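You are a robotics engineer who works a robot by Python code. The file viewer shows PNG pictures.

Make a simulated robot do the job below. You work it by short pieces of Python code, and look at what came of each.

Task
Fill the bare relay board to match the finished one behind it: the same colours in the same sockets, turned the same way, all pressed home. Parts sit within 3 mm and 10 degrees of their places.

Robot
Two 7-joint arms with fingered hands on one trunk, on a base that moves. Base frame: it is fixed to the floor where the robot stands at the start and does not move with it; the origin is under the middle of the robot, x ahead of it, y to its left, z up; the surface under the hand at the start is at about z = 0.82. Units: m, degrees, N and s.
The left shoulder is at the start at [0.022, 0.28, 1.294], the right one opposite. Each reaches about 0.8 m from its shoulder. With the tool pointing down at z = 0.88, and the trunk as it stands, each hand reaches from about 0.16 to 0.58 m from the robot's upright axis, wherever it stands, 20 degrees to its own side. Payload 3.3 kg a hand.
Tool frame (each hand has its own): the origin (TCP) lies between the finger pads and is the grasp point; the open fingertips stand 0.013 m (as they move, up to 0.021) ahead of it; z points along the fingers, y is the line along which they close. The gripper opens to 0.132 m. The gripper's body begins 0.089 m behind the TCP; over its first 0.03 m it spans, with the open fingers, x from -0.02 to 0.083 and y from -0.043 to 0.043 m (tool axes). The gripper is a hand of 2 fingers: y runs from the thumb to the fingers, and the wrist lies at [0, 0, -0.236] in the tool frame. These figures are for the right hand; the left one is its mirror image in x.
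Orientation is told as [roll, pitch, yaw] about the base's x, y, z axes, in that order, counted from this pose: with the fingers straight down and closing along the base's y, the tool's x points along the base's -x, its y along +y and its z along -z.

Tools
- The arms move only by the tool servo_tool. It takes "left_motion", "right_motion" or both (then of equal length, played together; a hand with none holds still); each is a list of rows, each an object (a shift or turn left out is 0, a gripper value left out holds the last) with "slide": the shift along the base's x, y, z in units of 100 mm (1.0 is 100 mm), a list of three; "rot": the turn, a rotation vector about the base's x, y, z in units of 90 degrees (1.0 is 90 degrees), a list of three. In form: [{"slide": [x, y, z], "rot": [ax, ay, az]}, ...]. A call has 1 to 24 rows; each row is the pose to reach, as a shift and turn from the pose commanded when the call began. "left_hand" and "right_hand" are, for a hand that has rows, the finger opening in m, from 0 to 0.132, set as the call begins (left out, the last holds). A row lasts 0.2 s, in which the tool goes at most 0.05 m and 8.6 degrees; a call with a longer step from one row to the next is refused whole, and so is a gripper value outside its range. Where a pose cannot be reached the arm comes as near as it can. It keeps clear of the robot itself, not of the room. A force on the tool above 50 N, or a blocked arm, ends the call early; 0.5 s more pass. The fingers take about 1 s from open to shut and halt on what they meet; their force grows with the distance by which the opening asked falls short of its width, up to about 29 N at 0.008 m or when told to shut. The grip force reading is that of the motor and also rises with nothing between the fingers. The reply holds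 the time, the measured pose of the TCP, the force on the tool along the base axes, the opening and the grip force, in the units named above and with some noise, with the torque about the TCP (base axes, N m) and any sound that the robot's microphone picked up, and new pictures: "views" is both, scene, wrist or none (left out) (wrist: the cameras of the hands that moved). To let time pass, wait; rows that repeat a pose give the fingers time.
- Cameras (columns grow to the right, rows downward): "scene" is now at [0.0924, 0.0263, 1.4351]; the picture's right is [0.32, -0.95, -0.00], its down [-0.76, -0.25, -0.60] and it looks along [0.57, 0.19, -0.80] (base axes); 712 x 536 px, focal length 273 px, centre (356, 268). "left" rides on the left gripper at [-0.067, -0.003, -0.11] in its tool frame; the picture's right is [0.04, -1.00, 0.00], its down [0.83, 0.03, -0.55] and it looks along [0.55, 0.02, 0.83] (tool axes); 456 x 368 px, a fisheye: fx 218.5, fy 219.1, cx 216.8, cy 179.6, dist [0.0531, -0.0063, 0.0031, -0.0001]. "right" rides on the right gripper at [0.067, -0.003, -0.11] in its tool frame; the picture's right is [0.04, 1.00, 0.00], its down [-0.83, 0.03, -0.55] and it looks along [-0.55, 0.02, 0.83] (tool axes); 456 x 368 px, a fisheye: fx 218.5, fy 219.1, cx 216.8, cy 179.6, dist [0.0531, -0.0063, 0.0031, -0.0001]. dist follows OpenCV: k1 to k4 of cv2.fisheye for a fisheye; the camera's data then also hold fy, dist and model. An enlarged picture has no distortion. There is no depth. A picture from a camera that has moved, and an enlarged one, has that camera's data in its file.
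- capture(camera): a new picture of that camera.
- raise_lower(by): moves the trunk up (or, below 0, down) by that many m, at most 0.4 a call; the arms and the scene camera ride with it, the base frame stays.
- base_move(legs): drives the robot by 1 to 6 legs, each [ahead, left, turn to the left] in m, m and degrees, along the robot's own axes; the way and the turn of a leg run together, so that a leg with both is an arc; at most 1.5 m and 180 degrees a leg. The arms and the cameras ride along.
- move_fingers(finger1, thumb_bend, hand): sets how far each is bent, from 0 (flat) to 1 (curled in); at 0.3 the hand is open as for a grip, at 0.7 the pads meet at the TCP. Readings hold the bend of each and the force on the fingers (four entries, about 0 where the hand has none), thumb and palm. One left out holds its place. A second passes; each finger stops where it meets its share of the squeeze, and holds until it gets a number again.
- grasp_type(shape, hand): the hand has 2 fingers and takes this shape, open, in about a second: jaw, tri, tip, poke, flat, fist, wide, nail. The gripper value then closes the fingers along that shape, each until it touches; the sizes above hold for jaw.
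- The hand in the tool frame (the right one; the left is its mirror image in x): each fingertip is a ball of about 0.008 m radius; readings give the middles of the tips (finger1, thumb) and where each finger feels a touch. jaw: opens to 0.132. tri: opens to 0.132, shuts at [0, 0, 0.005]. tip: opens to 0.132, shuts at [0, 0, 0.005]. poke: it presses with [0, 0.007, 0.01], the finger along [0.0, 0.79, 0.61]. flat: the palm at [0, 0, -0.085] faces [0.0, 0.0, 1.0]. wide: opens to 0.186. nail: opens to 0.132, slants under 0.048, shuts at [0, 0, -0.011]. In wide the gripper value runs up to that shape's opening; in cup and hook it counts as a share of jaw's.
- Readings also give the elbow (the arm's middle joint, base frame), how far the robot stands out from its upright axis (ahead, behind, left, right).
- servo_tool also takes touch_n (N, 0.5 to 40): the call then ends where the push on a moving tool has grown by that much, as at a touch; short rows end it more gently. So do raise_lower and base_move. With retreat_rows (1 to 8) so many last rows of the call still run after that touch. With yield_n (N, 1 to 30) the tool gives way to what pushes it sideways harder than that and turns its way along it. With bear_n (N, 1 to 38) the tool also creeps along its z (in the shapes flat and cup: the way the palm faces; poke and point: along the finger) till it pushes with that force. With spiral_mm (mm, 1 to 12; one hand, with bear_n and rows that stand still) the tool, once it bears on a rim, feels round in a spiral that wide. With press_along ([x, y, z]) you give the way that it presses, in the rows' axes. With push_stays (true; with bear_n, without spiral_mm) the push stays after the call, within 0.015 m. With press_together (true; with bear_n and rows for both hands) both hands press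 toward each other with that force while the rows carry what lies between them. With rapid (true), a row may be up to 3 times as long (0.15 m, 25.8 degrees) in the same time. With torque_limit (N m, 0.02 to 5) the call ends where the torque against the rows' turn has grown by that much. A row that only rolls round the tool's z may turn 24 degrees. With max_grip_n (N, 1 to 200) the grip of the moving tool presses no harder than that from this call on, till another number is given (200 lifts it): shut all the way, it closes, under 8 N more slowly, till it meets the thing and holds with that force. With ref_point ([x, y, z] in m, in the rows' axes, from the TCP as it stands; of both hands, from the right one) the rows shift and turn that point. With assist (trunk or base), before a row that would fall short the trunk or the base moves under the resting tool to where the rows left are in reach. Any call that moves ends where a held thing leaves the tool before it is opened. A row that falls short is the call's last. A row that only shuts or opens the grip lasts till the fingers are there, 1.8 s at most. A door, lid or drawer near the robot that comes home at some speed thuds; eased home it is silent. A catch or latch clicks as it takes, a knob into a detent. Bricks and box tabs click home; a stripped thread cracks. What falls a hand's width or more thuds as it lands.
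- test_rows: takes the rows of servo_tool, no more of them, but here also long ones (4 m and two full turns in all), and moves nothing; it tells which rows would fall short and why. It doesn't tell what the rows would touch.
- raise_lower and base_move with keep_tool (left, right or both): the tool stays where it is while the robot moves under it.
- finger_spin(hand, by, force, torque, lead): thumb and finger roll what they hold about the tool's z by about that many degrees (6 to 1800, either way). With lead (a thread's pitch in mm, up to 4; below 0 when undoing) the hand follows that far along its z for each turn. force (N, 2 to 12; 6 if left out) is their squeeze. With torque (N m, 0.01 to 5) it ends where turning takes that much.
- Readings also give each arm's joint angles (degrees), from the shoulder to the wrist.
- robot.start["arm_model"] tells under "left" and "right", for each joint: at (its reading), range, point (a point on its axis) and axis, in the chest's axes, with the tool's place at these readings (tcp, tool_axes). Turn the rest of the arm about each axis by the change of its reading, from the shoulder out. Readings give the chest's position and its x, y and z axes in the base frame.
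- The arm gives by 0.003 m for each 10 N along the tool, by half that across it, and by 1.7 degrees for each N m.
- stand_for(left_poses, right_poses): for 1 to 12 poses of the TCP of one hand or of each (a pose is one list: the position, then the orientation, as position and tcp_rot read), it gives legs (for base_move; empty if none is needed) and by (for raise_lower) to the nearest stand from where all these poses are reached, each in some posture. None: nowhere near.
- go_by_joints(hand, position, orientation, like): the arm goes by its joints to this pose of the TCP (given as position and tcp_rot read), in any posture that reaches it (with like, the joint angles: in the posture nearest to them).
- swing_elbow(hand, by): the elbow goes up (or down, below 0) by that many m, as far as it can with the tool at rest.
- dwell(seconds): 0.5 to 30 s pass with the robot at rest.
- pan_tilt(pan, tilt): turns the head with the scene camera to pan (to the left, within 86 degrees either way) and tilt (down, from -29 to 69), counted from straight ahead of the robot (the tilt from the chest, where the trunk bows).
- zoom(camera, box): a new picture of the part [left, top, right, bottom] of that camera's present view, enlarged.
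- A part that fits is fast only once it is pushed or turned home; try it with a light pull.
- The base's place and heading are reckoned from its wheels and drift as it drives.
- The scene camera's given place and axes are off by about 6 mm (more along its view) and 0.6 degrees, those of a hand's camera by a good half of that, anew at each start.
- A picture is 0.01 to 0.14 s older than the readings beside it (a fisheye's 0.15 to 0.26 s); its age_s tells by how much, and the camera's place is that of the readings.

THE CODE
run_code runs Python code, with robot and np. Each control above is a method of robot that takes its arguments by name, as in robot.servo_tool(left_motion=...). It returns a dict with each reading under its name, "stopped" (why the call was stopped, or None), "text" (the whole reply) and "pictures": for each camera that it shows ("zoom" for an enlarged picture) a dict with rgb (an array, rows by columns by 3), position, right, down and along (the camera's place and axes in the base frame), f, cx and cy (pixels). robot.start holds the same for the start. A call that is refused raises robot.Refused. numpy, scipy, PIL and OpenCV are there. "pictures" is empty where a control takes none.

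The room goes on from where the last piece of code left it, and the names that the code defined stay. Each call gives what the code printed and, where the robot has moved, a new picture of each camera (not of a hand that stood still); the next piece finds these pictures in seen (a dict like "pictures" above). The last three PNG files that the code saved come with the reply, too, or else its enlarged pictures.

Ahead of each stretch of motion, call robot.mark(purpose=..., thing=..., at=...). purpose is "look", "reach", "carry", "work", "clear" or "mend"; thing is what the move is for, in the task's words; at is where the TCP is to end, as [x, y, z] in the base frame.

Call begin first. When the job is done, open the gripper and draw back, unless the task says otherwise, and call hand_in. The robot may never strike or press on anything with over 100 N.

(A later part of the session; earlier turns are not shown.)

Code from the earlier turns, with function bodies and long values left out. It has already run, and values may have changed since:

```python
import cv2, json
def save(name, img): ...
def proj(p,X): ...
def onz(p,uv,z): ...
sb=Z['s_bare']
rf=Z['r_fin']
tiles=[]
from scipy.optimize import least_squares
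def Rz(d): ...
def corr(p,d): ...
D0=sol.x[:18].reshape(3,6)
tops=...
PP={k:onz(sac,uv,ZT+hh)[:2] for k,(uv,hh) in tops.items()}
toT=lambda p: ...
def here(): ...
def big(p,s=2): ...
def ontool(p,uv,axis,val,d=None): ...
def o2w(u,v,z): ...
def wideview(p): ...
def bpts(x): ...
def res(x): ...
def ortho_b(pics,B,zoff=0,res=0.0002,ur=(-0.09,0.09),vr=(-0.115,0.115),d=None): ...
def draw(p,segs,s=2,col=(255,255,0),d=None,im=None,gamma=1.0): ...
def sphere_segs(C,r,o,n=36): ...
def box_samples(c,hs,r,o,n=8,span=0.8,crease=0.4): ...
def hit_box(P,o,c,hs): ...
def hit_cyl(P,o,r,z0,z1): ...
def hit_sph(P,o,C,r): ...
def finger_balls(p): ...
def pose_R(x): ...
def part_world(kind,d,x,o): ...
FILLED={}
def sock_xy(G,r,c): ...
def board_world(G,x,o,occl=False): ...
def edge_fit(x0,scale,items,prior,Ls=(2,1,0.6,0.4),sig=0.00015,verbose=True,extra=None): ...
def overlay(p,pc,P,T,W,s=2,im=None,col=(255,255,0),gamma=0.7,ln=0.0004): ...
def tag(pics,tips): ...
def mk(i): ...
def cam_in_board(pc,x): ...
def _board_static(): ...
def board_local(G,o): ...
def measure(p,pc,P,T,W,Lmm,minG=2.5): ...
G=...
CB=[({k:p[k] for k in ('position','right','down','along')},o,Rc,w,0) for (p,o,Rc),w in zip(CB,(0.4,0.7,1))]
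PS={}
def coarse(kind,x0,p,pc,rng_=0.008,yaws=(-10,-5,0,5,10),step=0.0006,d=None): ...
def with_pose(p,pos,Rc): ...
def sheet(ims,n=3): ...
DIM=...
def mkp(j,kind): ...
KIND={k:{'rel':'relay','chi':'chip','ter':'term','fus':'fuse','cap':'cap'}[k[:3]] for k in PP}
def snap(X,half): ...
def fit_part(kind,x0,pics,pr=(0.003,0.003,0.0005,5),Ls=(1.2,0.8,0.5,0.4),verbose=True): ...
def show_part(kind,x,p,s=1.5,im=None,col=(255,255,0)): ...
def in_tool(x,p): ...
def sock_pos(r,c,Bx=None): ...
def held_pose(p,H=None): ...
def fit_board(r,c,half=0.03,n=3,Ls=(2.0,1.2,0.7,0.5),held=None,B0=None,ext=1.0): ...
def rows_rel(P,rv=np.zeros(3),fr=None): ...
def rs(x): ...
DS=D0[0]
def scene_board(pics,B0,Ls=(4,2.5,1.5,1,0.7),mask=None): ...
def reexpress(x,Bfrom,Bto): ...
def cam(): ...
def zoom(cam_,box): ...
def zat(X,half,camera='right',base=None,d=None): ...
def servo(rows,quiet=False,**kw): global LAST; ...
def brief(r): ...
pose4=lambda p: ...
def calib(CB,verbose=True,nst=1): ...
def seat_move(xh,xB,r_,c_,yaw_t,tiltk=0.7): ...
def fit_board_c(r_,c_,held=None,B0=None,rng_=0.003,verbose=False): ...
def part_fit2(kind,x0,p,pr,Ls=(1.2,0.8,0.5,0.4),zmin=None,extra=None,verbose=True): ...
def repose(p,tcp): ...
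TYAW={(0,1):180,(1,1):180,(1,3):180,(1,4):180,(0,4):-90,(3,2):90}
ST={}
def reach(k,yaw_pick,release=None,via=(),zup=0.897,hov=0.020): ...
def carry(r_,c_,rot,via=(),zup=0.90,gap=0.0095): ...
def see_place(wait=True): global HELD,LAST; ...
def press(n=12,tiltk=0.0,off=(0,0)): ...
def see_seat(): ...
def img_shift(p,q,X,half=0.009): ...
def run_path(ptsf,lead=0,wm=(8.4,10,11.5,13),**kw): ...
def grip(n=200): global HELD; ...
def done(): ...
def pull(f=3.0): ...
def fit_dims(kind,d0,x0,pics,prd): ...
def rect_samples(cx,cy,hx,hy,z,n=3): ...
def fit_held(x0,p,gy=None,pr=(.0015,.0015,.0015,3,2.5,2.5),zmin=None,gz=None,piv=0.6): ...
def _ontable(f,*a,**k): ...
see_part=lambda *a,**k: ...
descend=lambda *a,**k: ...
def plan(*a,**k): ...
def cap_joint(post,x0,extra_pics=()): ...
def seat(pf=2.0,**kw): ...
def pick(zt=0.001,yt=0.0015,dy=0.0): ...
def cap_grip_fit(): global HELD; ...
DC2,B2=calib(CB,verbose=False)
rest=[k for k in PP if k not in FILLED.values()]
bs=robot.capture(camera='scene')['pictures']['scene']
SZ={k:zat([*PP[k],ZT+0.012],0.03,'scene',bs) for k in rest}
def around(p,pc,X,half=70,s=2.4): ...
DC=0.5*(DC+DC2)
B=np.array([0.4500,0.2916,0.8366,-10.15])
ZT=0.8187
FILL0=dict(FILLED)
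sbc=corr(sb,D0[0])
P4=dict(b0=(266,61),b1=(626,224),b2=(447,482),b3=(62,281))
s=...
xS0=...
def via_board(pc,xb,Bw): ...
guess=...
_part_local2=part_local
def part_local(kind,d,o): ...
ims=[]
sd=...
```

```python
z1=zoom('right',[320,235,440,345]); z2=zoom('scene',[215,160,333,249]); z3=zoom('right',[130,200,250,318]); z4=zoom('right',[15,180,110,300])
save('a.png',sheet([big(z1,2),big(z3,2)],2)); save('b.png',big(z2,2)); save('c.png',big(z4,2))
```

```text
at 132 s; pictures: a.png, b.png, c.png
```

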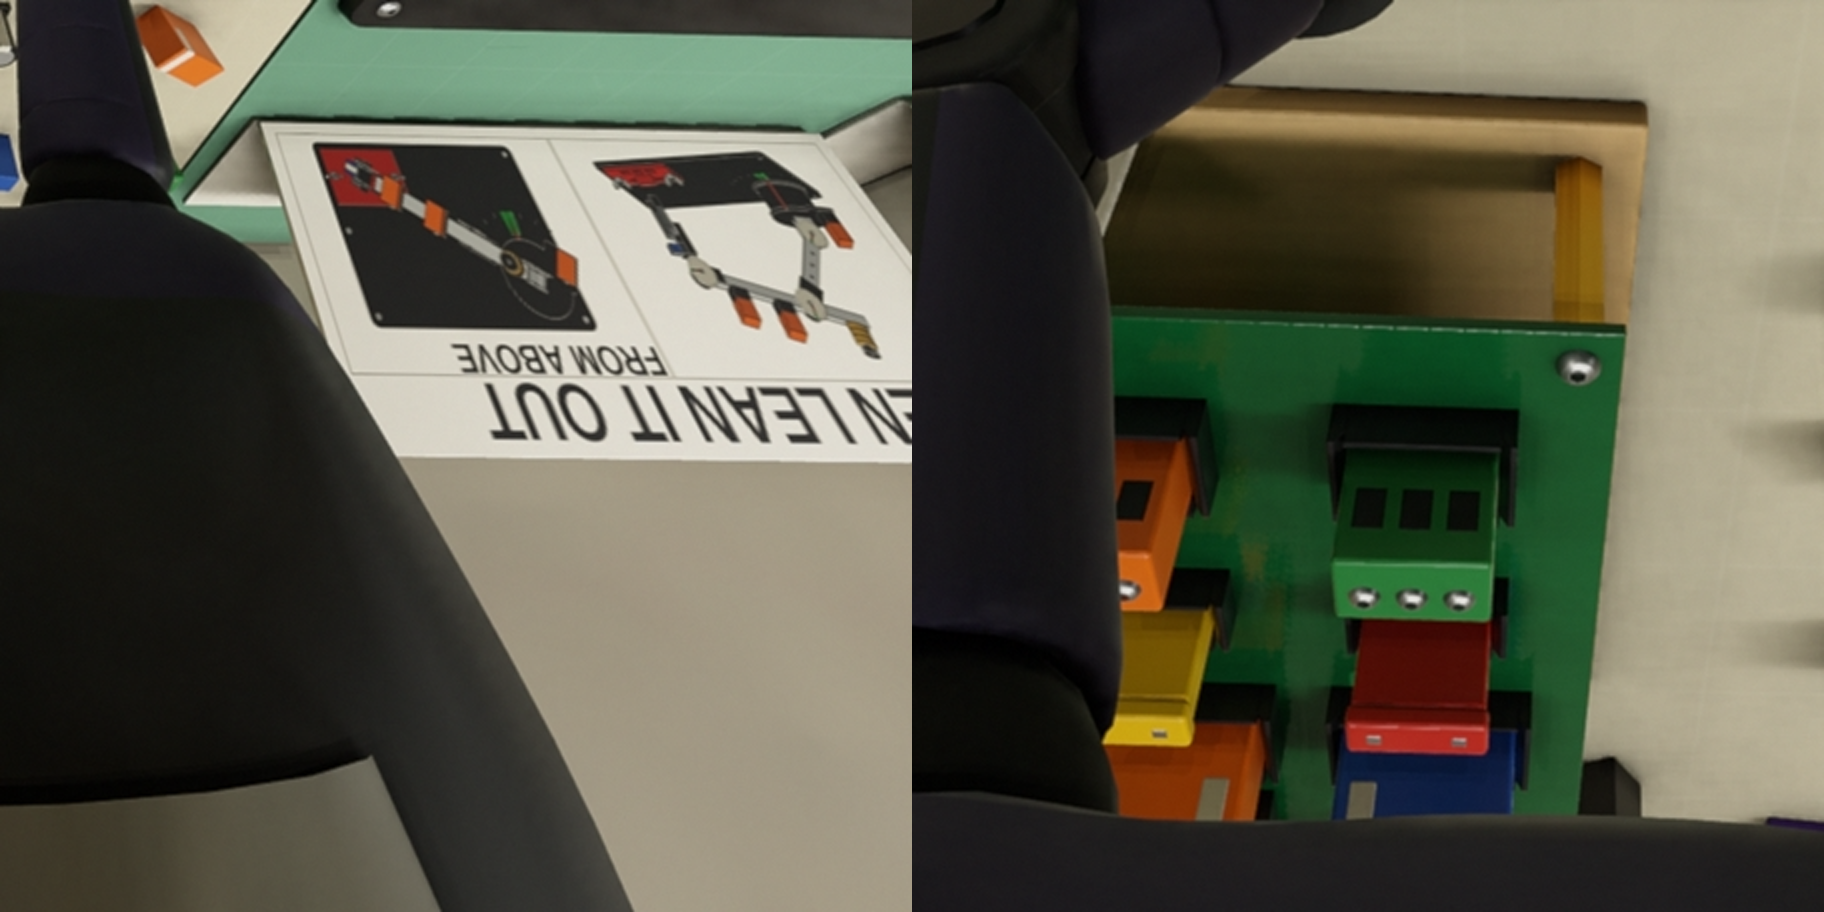

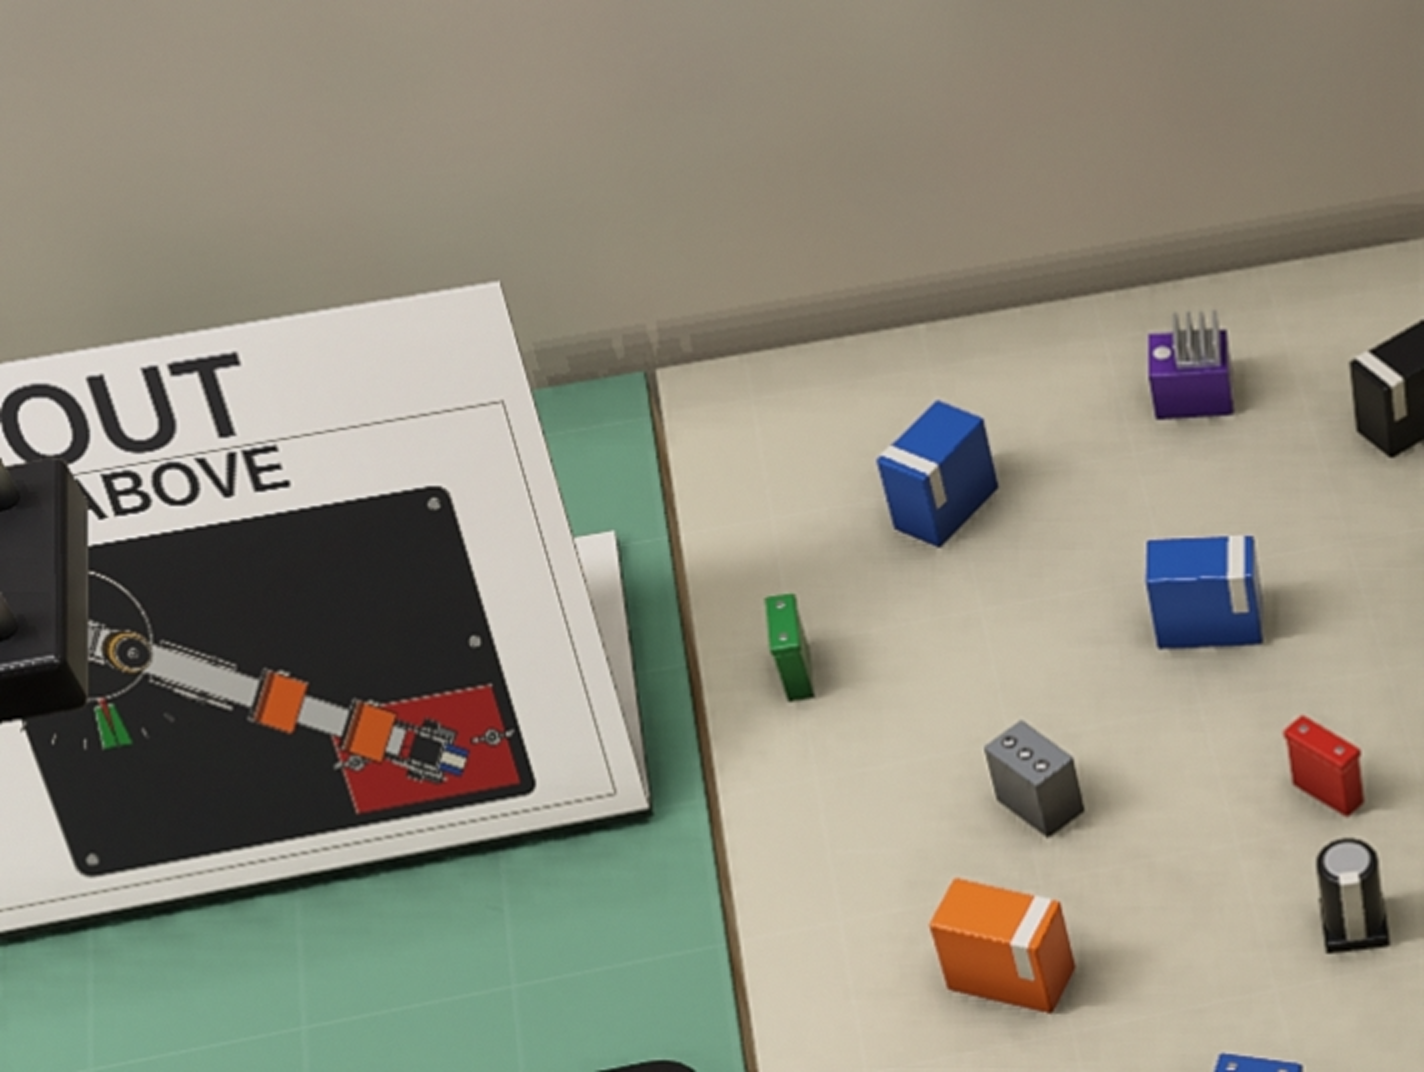

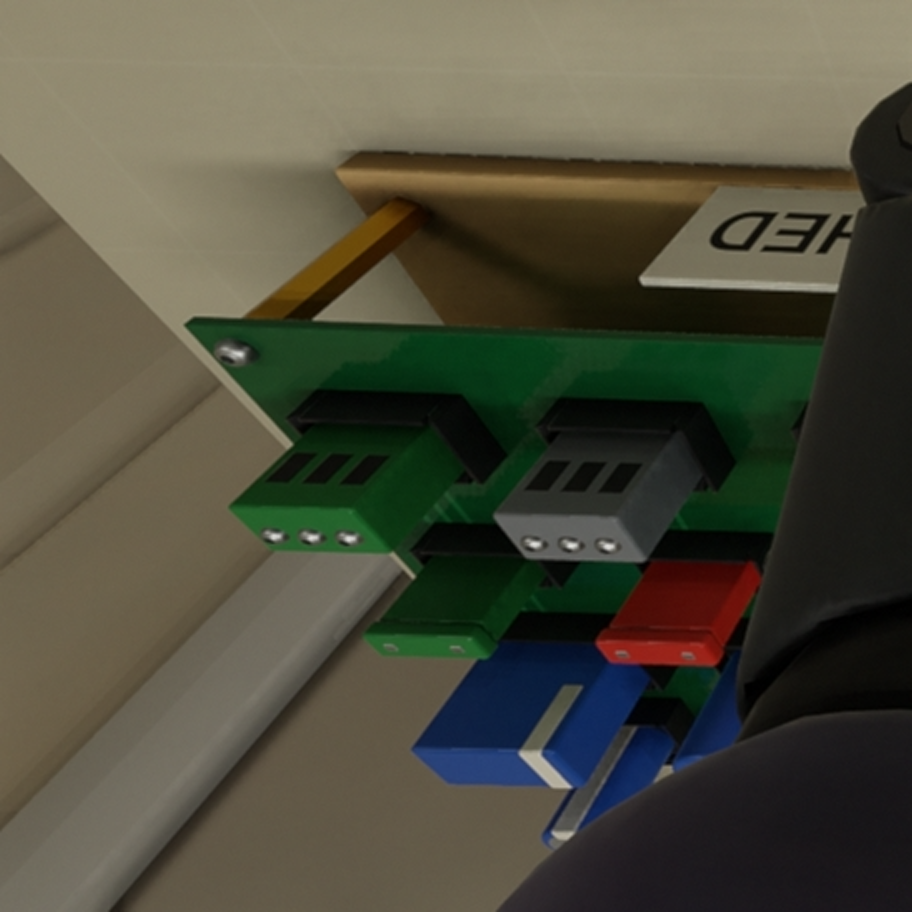

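```python
import inspect
names=[k for k,v in globals().items() if callable(v) and getattr(v,'__module__',None) in (None,'__main__',__name__) and hasattr(v,'__code__')]
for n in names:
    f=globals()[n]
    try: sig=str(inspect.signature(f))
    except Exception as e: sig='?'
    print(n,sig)
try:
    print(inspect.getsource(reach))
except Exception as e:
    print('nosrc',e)
print(ST); print(B); print(FILLED); print(PS); print(TYAW)
```

```text
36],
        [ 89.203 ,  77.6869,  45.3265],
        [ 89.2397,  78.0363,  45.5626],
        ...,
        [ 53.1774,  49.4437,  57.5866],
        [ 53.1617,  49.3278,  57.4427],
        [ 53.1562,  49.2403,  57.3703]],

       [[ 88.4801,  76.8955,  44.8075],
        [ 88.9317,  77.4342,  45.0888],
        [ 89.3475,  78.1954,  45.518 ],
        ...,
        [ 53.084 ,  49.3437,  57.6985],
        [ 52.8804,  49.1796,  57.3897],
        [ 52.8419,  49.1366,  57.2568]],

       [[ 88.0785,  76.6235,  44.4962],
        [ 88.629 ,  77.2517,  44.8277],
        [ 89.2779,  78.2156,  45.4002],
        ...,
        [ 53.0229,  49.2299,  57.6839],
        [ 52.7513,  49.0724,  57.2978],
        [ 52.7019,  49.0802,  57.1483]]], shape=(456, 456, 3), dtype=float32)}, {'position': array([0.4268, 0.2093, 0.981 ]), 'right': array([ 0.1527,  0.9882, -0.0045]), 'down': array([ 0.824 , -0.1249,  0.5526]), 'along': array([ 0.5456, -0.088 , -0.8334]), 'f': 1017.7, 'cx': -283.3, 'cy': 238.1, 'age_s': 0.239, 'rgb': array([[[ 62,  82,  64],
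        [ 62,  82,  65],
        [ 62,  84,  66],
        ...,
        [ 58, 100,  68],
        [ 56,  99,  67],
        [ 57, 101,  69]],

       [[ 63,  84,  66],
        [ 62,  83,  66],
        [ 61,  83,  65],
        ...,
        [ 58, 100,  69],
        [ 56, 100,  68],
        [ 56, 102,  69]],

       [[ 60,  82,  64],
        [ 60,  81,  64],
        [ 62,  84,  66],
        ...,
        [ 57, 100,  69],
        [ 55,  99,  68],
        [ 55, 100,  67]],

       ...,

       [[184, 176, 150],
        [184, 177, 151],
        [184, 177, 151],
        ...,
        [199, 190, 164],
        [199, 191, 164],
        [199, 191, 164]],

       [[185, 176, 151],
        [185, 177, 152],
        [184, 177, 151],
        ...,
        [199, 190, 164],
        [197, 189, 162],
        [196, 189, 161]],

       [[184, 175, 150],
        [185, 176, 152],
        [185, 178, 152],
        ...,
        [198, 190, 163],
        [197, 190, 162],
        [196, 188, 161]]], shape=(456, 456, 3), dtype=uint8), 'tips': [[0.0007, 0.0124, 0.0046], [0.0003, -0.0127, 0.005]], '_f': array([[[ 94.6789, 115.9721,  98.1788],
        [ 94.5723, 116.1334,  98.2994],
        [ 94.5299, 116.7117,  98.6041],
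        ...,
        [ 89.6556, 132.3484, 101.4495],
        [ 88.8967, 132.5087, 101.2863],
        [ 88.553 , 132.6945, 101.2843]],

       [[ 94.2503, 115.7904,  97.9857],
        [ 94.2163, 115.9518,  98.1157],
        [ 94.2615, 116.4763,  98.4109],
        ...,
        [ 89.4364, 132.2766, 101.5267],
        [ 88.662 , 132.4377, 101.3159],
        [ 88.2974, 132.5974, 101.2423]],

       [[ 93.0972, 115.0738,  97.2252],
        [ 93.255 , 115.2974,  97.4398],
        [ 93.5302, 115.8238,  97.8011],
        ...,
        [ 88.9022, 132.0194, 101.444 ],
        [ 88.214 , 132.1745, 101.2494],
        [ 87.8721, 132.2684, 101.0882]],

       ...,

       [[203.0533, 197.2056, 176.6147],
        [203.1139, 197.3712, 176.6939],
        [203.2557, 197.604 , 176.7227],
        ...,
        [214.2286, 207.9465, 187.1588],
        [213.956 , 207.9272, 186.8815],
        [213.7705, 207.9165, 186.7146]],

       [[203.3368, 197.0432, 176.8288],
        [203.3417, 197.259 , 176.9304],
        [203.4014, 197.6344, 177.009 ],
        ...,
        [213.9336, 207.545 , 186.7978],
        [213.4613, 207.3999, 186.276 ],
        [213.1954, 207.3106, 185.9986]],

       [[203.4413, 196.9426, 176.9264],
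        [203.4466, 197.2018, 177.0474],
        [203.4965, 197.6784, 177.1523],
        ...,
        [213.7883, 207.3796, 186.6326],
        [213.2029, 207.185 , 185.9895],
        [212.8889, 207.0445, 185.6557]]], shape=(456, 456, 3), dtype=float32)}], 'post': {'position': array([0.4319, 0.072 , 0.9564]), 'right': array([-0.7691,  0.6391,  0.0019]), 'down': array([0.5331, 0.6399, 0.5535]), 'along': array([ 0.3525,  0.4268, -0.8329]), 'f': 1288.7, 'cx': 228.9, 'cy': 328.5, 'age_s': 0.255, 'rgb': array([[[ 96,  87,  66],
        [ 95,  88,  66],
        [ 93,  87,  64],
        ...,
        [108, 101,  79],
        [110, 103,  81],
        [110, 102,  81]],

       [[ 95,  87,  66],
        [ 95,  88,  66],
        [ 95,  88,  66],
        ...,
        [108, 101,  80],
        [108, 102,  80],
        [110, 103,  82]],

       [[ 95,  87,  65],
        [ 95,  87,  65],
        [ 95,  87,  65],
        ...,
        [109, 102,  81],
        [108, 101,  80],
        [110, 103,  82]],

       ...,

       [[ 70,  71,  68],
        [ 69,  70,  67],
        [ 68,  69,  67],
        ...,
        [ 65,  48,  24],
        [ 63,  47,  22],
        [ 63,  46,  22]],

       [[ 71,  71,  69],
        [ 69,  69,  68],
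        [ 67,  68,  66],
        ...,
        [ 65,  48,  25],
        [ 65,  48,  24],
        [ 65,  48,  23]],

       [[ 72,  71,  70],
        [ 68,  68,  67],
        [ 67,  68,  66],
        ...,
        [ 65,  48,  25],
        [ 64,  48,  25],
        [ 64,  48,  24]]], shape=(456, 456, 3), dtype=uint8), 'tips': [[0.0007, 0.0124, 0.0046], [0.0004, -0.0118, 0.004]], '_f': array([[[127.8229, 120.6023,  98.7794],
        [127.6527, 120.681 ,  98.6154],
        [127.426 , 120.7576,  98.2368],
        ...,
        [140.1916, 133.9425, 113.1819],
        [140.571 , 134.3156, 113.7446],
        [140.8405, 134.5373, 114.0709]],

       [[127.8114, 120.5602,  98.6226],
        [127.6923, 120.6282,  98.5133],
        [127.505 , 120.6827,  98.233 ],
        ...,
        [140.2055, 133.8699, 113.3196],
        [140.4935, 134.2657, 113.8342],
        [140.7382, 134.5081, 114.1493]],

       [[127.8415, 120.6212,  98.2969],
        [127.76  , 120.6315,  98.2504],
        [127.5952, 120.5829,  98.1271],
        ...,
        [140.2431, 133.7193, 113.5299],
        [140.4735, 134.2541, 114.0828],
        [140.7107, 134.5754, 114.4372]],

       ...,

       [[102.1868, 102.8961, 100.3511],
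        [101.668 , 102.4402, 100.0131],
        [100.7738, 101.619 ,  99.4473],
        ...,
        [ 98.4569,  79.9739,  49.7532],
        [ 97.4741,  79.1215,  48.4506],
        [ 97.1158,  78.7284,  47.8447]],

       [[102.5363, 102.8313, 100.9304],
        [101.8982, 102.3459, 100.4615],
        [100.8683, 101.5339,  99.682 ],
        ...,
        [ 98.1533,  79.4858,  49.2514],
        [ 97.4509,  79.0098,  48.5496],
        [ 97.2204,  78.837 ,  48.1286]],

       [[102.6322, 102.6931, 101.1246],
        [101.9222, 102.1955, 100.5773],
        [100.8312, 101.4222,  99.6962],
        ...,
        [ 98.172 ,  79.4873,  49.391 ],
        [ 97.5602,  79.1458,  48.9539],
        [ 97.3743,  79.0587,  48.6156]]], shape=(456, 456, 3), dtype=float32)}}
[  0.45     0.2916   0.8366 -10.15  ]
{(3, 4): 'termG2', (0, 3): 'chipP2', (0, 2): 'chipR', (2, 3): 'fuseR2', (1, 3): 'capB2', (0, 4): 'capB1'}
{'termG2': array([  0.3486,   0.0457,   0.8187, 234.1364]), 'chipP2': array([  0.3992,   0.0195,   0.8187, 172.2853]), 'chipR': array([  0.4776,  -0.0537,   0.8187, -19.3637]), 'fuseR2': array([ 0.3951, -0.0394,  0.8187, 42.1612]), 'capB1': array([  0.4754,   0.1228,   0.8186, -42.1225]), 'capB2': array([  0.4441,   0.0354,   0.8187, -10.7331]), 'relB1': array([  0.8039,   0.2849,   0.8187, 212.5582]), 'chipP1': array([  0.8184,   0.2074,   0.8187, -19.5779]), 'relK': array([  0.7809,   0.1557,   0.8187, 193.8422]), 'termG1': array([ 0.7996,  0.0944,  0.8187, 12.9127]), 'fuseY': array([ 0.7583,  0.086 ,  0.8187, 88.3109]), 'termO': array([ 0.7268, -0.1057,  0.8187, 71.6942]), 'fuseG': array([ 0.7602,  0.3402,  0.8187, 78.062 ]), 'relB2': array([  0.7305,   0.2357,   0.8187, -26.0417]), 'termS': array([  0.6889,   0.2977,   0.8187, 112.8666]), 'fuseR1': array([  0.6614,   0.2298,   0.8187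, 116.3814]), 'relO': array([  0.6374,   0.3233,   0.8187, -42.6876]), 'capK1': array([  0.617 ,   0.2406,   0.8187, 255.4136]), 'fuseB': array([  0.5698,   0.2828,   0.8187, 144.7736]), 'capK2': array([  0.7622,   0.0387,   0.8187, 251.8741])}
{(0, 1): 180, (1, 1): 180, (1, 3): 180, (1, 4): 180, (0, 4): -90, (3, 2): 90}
at 132 s; pictures: none, as the robot has not moved
```

```python
import dis,sys
print(sys.version)
def dec(f):
    co=f.__code__ if hasattr(f,'__code__') else f
    st=[];out=[]
    def pop():
        return st.pop() if st else '?'
    kwn=None
    for ins in dis.get_instructions(co):
        o=ins.opname;a=ins.argrepr
        try:
            if o in('RESUME','PUSH_NULL','PRECALL','CACHE','NOP','MAKE_CELL','COPY_FREE_VARS','EXTENDED_ARG','TO_BOOL','NOT_TAKEN','GET_ITER','END_FOR','POP_ITER'): continue
            if o=='LOAD_FAST_LOAD_FAST' or o=='LOAD_FAST_BORROW_LOAD_FAST_BORROW': st.extend(ins.argval); continue
            if o in('LOAD_CONST','LOAD_SMALL_INT'):
                v=ins.argval
                st.append('<code:'+dec(v).replace('\n','; ')+'>' if hasattr(v,'co_code') else repr(v)); continue
            if o.startswith('LOAD_') and o not in('LOAD_ATTR','LOAD_METHOD'): st.append(str(ins.argval)); continue
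            if o in('LOAD_ATTR','LOAD_METHOD'): st.append(pop()+'.'+ins.argval); continue
            if o=='BINARY_OP':
                b=pop();x=pop(); st.append(f'{x}[{b}]' if a=='[]' else f'({x}{a}{b})'); continue
            if o in('COMPARE_OP',): b=pop();x=pop(); st.append(f'({x}{a}{b})'); continue
            if o=='IS_OP': b=pop();x=pop(); st.append(f'({x} is{" not" if ins.arg else ""} {b})'); continue
            if o=='CONTAINS_OP': b=pop();x=pop(); st.append(f'({x} {"not " if ins.arg else ""}in {b})'); continue
            if o=='BINARY_SUBSCR': b=pop();x=pop(); st.append(f'{x}[{b}]'); continue
            if o=='BINARY_SLICE': e=pop();b=pop();x=pop(); st.append(f'{x}[{b}:{e}]'.replace('None','')); continue
            if o=='BUILD_SLICE': it=[pop() for _ in range(ins.arg)][::-1]; st.append(':'.join(it).replace('None','')); continue
            if o=='STORE_SLICE': e=pop();b=pop();x=pop();v=pop(); out.append(f'{x}[{b}:{e}]={v}'); continue
            if o=='STORE_SUBSCR': b=pop();x=pop();v=pop(); out.append(f'{x}[{b}]={v}'); continue
            if o in('BUILD_LIST','BUILD_TUPLE','BUILD_STRING'): it=[pop() for _ in range(ins.arg)][::-1]; st.append(('[%s]' if o=='BUILD_LIST' else '(%s,)')%','.join(it)); continue
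            if o=='BUILD_MAP': it=[pop() for _ in range(2*ins.arg)][::-1]; st.append('{'+','.join(it)+'}'); continue
            if o=='BUILD_CONST_KEY_MAP': k=pop(); it=[pop() for _ in range(ins.arg)][::-1]; st.append('{'+k+':'+','.join(it)+'}'); continue
            if o in('LIST_EXTEND','DICT_MERGE','DICT_UPDATE','LIST_APPEND'): b=pop(); x=pop(); st.append(x+'+*'+b); continue
            if o=='KW_NAMES': kwn=co.co_consts[ins.arg]; continue
            if o in('CALL','CALL_KW'):
                if o=='CALL_KW': kwn=eval(pop())
                it=[pop() for _ in range(ins.arg)][::-1]
                if kwn:
                    for i,k in enumerate(kwn): it[len(it)-len(kwn)+i]=k+'='+it[len(it)-len(kwn)+i]
                kwn=None; st.append(pop()+'('+','.join(it)+')'); continue
            if o=='CALL_FUNCTION_EX':
                k=pop() if (ins.arg or 0)&1 else ''; b=pop(); st.append(pop()+'(*'+b+',**'+k+')'); continue
            if o=='UNARY_NEGATIVE': st.append('-'+pop()); continue
            if o=='UNARY_NOT': st.append('not '+pop()); continue
            if o=='UNPACK_SEQUENCE': x=pop(); st.extend([f'{x}#{i}' if i==0 else f'#{i}' for i in range(ins.arg)][::-1]); continue
            if o=='STORE_FAST_STORE_FAST': out.append(f'{ins.argval[0]}={pop()}');out.append(f'{ins.argval[1]}={pop()}'); continue
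            if o=='STORE_FAST_LOAD_FAST': out.append(f'{ins.argval[0]}={pop()}'); st.append(ins.argval[1]); continue
            if o.startswith('STORE_'): out.append(f'{ins.argval}={pop()}'); continue
            if o=='POP_TOP': out.append(pop()); continue
            if o=='RETURN_VALUE': out.append('return '+pop()); continue
            if o=='RETURN_CONST': out.append('return '+a); continue
            if o.startswith('POP_JUMP'): out.append(f'{o[9:]} {pop()} ->{ins.argval}'); continue
            if o=='COPY': st.append(st[-ins.arg]); continue
            if o=='SWAP': st[-1],st[-ins.arg]=st[-ins.arg],st[-1]; continue
            if o=='FOR_ITER': out.append('for in '+(st[-1] if st else '?')); st.append('it'); continue
            if o.startswith('JUMP'): out.append('jump '+str(ins.argval)+(' ['+st[-1]+']' if st else '')); continue
            if o in('MAKE_FUNCTION','SET_FUNCTION_ATTRIBUTE','FORMAT_VALUE','FORMAT_SIMPLE'): continue
            out.append(o+' '+a)
        finally:
            pass
    return '\n'.join(out)
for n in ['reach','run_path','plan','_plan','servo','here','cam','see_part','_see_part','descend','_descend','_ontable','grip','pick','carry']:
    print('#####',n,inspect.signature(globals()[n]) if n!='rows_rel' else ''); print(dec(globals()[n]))
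```

```text
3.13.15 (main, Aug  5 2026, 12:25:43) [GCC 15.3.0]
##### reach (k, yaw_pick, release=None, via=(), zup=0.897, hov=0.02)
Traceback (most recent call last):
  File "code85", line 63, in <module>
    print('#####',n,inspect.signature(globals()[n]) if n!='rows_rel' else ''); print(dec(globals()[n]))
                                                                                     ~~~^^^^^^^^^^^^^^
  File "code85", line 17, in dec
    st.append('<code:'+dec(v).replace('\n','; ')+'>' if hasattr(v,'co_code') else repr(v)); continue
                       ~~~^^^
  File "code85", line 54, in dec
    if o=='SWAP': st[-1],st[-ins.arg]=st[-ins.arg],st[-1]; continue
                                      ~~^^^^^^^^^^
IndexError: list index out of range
at 132 s; pictures: none, as the robot has not moved
```

```python
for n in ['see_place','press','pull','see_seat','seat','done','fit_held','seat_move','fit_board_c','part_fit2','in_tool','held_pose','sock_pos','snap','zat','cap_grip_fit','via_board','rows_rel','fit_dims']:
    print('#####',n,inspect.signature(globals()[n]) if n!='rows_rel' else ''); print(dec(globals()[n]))
```

```text
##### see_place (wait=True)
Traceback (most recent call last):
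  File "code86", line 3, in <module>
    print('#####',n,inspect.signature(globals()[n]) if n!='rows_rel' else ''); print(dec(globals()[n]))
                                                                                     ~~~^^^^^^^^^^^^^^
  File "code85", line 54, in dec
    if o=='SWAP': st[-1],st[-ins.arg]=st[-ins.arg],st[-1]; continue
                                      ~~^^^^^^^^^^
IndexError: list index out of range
at 132 s; pictures: none, as the robot has not moved
```

```python
_gi=dis.get_instructions
class _Stack(list): pass
def dec(f):
    co=f.__code__ if hasattr(f,'__code__') else f
    st=[];out=[]
    def pop():
        return st.pop() if st else '?'
    kwn=None
    for ins in _gi(co):
        o=ins.opname;a=ins.argrepr
        if ins.is_jump_target: out.append(f'@{ins.offset}')
        try:
            if o in('RESUME','PUSH_NULL','PRECALL','CACHE','NOP','MAKE_CELL','COPY_FREE_VARS','EXTENDED_ARG','TO_BOOL','NOT_TAKEN','GET_ITER','END_FOR','POP_ITER','RERAISE','LOAD_FAST_AND_CLEAR'): continue
            if o=='LOAD_FAST_LOAD_FAST': st.extend(ins.argval); continue
            if o in('LOAD_CONST',):
                v=ins.argval
                st.append('<code:'+dec(v).replace('\n','; ')+'>' if hasattr(v,'co_code') else repr(v)); continue
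            if o.startswith('LOAD_') and o not in('LOAD_ATTR','LOAD_METHOD'): st.append(str(ins.argval)); continue
            if o in('LOAD_ATTR','LOAD_METHOD'): st.append(pop()+'.'+ins.argval); continue
            if o=='BINARY_OP':
                b=pop();x=pop(); st.append(f'({x}{a}{b})'); continue
            if o in('COMPARE_OP',): b=pop();x=pop(); st.append(f'({x}{ins.argval}{b})'); continue
            if o=='IS_OP': b=pop();x=pop(); st.append(f'({x} is{" not" if ins.arg else ""} {b})'); continue
            if o=='CONTAINS_OP': b=pop();x=pop(); st.append(f'({x} {"not " if ins.arg else ""}in {b})'); continue
            if o=='BINARY_SUBSCR': b=pop();x=pop(); st.append(f'{x}[{b}]'); continue
            if o=='BINARY_SLICE': e=pop();b=pop();x=pop(); st.append(f'{x}[{b}:{e}]'.replace('None','')); continue
            if o=='BUILD_SLICE': it=[pop() for _ in range(ins.arg)][::-1]; st.append(':'.join(it).replace('None','')); continue
            if o=='STORE_SLICE': e=pop();b=pop();x=pop();v=pop(); out.append(f'{x}[{b}:{e}]={v}'.replace('None','')); continue
            if o=='STORE_SUBSCR': b=pop();x=pop();v=pop(); out.append(f'{x}[{b}]={v}'); continue
            if o in('BUILD_LIST','BUILD_TUPLE','BUILD_STRING'): it=[pop() for _ in range(ins.arg)][::-1]; st.append(('[%s]' if o=='BUILD_LIST' else '(%s)')%','.join(it)); continue
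            if o=='BUILD_MAP': it=[pop() for _ in range(2*ins.arg)][::-1]; st.append('{'+','.join(it)+'}'); continue
            if o=='BUILD_CONST_KEY_MAP': k=pop(); it=[pop() for _ in range(ins.arg)][::-1]; st.append('{'+k+':'+','.join(it)+'}'); continue
            if o in('LIST_EXTEND','DICT_MERGE','DICT_UPDATE'): b=pop(); x=pop(); st.append(b if x in('[]','{}') else x+'+*'+b); continue
            if o=='LIST_APPEND': out.append('append '+pop()); continue
            if o in('CALL','CALL_KW'):
                if o=='CALL_KW': kwn=eval(pop())
                it=[pop() for _ in range(ins.arg)][::-1]
                if kwn:
                    for i,k in enumerate(kwn): it[len(it)-len(kwn)+i]=k+'='+it[len(it)-len(kwn)+i]
                kwn=None; st.append(pop()+'('+','.join(it)+')'); continue
            if o=='CALL_FUNCTION_EX':
                k=pop() if (ins.arg or 0)&1 else ''; b=pop(); st.append(pop()+'(*'+b+',**'+k+')'); continue
            if o=='UNARY_NEGATIVE': st.append('-'+pop()); continue
            if o=='UNARY_NOT': st.append('not '+pop()); continue
            if o=='UNPACK_SEQUENCE': x=pop(); st.extend([f'{x}#{i}' if i==0 else f'#{i}' for i in range(ins.arg)][::-1]); continue
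            if o=='STORE_FAST_STORE_FAST': out.append(f'{ins.argval[0]}={pop()}');out.append(f'{ins.argval[1]}={pop()}'); continue
            if o=='STORE_FAST_LOAD_FAST': out.append(f'{ins.argval[0]}={pop()}'); st.append(ins.argval[1]); continue
            if o.startswith('STORE_'): out.append(f'{ins.argval}={pop()}'); continue
            if o=='POP_TOP': out.append(pop()); continue
            if o=='RETURN_VALUE': out.append('return '+pop()); continue
            if o=='RETURN_CONST': out.append('return '+a); continue
            if o.startswith('POP_JUMP'): out.append(f'{o[9:]} {pop()} ->{ins.argval}'); continue
            if o=='COPY': st.append(st[-ins.arg]); continue
            if o=='SWAP': st[-1],st[-ins.arg]=st[-ins.arg],st[-1]; continue
            if o=='FOR_ITER': out.append('for in '+pop()); st.append('it'); continue
            if o.startswith('JUMP'): out.append('jump '+str(ins.argval)+(' ['+st[-1][:80]+']' if st and o=='JUMP_FORWARD' else '')); continue
            if o in('MAKE_FUNCTION','SET_FUNCTION_ATTRIBUTE','FORMAT_VALUE','FORMAT_SIMPLE'): continue
            out.append(o+' '+a)
        except Exception: pass
    return '; '.join(x for x in out if x!='?')
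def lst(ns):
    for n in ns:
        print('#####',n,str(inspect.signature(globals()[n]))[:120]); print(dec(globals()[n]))
lst(['reach','run_path','plan','_plan','servo','here','cam','see_part','_see_part','descend','_descend','_ontable','grip','pick','carry'])
```

```text
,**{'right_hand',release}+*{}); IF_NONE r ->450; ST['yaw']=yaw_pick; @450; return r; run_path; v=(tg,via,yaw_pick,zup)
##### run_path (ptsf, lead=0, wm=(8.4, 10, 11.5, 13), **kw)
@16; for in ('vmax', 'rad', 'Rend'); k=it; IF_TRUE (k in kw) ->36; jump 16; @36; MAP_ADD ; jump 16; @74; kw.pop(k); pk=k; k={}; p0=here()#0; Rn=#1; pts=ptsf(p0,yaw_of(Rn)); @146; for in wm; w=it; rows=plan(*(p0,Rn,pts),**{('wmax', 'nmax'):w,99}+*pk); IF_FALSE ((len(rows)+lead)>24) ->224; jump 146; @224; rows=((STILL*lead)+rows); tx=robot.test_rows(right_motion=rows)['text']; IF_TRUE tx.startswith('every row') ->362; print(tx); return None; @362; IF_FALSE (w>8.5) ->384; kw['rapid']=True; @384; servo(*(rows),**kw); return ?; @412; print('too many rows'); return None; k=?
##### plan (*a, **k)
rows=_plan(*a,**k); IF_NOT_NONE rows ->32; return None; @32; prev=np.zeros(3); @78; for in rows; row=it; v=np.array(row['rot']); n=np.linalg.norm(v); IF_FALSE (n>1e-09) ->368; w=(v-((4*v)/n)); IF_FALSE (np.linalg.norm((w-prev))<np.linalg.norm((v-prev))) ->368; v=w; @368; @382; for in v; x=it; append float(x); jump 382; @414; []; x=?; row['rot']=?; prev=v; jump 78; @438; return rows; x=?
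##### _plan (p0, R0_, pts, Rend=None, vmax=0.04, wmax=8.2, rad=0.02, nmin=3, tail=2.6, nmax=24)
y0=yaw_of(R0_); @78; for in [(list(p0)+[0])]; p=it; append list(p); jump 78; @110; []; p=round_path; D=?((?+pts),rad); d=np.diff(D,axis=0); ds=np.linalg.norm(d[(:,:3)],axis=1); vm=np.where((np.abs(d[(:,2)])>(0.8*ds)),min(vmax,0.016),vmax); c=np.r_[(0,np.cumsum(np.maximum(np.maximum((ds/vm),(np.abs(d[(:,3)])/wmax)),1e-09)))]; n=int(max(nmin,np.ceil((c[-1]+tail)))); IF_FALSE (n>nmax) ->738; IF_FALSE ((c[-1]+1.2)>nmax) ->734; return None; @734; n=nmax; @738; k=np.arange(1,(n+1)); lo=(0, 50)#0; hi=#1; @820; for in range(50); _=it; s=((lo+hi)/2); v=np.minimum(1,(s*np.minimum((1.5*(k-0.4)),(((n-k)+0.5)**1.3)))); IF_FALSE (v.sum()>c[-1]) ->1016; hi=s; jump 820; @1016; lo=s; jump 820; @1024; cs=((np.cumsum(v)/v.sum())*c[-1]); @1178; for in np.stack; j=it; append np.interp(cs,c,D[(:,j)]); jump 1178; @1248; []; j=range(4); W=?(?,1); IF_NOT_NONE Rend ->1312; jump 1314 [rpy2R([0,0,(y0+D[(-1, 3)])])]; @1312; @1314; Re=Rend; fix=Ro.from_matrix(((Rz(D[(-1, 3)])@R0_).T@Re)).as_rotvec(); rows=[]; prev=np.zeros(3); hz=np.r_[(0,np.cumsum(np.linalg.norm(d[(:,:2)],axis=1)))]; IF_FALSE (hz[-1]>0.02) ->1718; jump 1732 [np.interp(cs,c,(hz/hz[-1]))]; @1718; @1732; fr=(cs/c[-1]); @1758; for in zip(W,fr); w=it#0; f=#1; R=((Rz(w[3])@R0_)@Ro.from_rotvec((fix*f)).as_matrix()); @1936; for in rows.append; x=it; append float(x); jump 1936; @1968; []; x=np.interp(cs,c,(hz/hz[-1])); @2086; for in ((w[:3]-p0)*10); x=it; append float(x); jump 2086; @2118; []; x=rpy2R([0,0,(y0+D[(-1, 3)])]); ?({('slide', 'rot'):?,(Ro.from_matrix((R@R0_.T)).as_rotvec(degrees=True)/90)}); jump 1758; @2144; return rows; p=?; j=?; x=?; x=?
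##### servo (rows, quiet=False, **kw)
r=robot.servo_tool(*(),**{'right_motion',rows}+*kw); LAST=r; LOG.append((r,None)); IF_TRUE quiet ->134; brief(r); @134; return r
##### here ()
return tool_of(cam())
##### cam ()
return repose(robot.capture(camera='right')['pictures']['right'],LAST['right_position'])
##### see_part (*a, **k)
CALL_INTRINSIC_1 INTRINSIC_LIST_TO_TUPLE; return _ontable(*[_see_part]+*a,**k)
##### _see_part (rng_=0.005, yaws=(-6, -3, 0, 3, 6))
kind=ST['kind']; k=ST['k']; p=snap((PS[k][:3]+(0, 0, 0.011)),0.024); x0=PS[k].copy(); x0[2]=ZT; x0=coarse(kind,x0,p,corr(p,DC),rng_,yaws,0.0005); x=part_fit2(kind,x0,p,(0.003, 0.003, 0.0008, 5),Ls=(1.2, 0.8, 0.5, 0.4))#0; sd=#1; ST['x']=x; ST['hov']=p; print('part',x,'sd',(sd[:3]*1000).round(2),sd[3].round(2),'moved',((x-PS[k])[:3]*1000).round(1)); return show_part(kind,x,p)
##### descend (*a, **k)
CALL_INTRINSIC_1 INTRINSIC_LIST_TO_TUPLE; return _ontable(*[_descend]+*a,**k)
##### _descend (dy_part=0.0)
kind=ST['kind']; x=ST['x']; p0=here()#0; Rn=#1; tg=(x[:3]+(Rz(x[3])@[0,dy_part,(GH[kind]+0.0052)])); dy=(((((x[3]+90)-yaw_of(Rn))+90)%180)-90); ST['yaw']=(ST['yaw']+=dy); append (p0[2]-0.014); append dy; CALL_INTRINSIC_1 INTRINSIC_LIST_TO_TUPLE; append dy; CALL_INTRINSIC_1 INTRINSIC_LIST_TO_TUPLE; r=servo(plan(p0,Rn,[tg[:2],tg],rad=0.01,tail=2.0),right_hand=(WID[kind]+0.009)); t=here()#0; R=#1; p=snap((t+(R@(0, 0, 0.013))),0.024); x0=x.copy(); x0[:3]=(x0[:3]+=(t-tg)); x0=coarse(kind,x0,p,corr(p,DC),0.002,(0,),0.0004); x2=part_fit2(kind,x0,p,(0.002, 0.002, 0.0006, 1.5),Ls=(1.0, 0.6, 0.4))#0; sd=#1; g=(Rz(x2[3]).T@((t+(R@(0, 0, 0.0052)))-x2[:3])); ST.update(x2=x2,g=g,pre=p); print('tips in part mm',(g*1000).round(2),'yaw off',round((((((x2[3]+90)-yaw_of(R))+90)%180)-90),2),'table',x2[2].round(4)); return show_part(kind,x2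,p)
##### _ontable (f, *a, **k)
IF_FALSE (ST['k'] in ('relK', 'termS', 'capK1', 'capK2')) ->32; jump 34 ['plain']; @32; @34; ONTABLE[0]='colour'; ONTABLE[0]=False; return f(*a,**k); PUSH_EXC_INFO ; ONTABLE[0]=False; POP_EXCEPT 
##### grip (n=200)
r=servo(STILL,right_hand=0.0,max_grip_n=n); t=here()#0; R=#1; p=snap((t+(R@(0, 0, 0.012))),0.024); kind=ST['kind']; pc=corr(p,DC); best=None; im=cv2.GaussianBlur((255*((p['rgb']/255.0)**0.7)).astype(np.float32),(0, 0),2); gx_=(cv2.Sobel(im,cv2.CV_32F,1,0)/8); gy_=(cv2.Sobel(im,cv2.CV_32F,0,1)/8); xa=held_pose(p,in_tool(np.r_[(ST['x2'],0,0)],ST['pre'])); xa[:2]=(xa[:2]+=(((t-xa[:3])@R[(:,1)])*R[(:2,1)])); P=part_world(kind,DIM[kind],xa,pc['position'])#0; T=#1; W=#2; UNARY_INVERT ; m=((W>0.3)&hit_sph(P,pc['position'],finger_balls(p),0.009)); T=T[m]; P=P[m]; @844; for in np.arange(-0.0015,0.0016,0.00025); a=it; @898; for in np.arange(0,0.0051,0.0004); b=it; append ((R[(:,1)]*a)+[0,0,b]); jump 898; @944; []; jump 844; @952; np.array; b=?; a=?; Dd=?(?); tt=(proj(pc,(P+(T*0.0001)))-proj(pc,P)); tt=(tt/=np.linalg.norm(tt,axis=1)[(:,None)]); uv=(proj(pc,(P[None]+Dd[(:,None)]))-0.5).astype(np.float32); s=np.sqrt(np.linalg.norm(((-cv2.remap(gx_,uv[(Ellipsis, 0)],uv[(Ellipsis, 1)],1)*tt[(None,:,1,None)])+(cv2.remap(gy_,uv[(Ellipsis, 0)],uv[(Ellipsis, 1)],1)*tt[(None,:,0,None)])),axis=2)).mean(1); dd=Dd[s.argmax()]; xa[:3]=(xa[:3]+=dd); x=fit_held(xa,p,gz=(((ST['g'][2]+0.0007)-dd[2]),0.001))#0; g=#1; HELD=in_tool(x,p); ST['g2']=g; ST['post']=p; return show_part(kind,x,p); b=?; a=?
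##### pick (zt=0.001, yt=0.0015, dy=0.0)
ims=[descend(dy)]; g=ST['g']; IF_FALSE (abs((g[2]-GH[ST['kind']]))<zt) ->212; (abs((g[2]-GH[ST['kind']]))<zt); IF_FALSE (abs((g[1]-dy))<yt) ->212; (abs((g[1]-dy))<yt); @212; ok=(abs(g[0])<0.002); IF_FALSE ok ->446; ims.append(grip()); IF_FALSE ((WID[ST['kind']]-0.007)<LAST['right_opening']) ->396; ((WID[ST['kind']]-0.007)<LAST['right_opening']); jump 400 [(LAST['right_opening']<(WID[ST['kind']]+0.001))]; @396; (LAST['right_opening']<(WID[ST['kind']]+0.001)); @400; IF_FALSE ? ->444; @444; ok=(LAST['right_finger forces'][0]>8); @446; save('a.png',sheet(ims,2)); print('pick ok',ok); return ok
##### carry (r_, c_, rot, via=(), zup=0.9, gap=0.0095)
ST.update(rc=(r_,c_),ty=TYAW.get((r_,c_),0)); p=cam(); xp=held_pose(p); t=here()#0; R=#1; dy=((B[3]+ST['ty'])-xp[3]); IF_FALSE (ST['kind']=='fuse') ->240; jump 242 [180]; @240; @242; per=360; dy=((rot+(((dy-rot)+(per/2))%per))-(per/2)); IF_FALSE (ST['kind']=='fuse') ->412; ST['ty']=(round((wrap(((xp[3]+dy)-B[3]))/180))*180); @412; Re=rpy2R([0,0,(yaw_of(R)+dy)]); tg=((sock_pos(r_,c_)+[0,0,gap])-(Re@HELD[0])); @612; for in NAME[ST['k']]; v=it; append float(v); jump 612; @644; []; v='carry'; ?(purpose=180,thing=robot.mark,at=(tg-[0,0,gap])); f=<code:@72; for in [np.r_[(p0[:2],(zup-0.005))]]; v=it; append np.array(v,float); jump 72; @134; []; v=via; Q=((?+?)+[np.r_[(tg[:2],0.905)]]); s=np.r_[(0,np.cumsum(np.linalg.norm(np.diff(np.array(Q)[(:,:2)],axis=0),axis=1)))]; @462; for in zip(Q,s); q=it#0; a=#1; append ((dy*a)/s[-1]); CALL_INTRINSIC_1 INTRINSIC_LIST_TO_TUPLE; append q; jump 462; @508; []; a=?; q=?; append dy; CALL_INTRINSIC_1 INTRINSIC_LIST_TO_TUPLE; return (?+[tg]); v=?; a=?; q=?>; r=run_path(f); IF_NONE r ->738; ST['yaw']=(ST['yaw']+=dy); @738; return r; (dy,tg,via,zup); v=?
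at 132 s; pictures: none, as the robot has not moved
```

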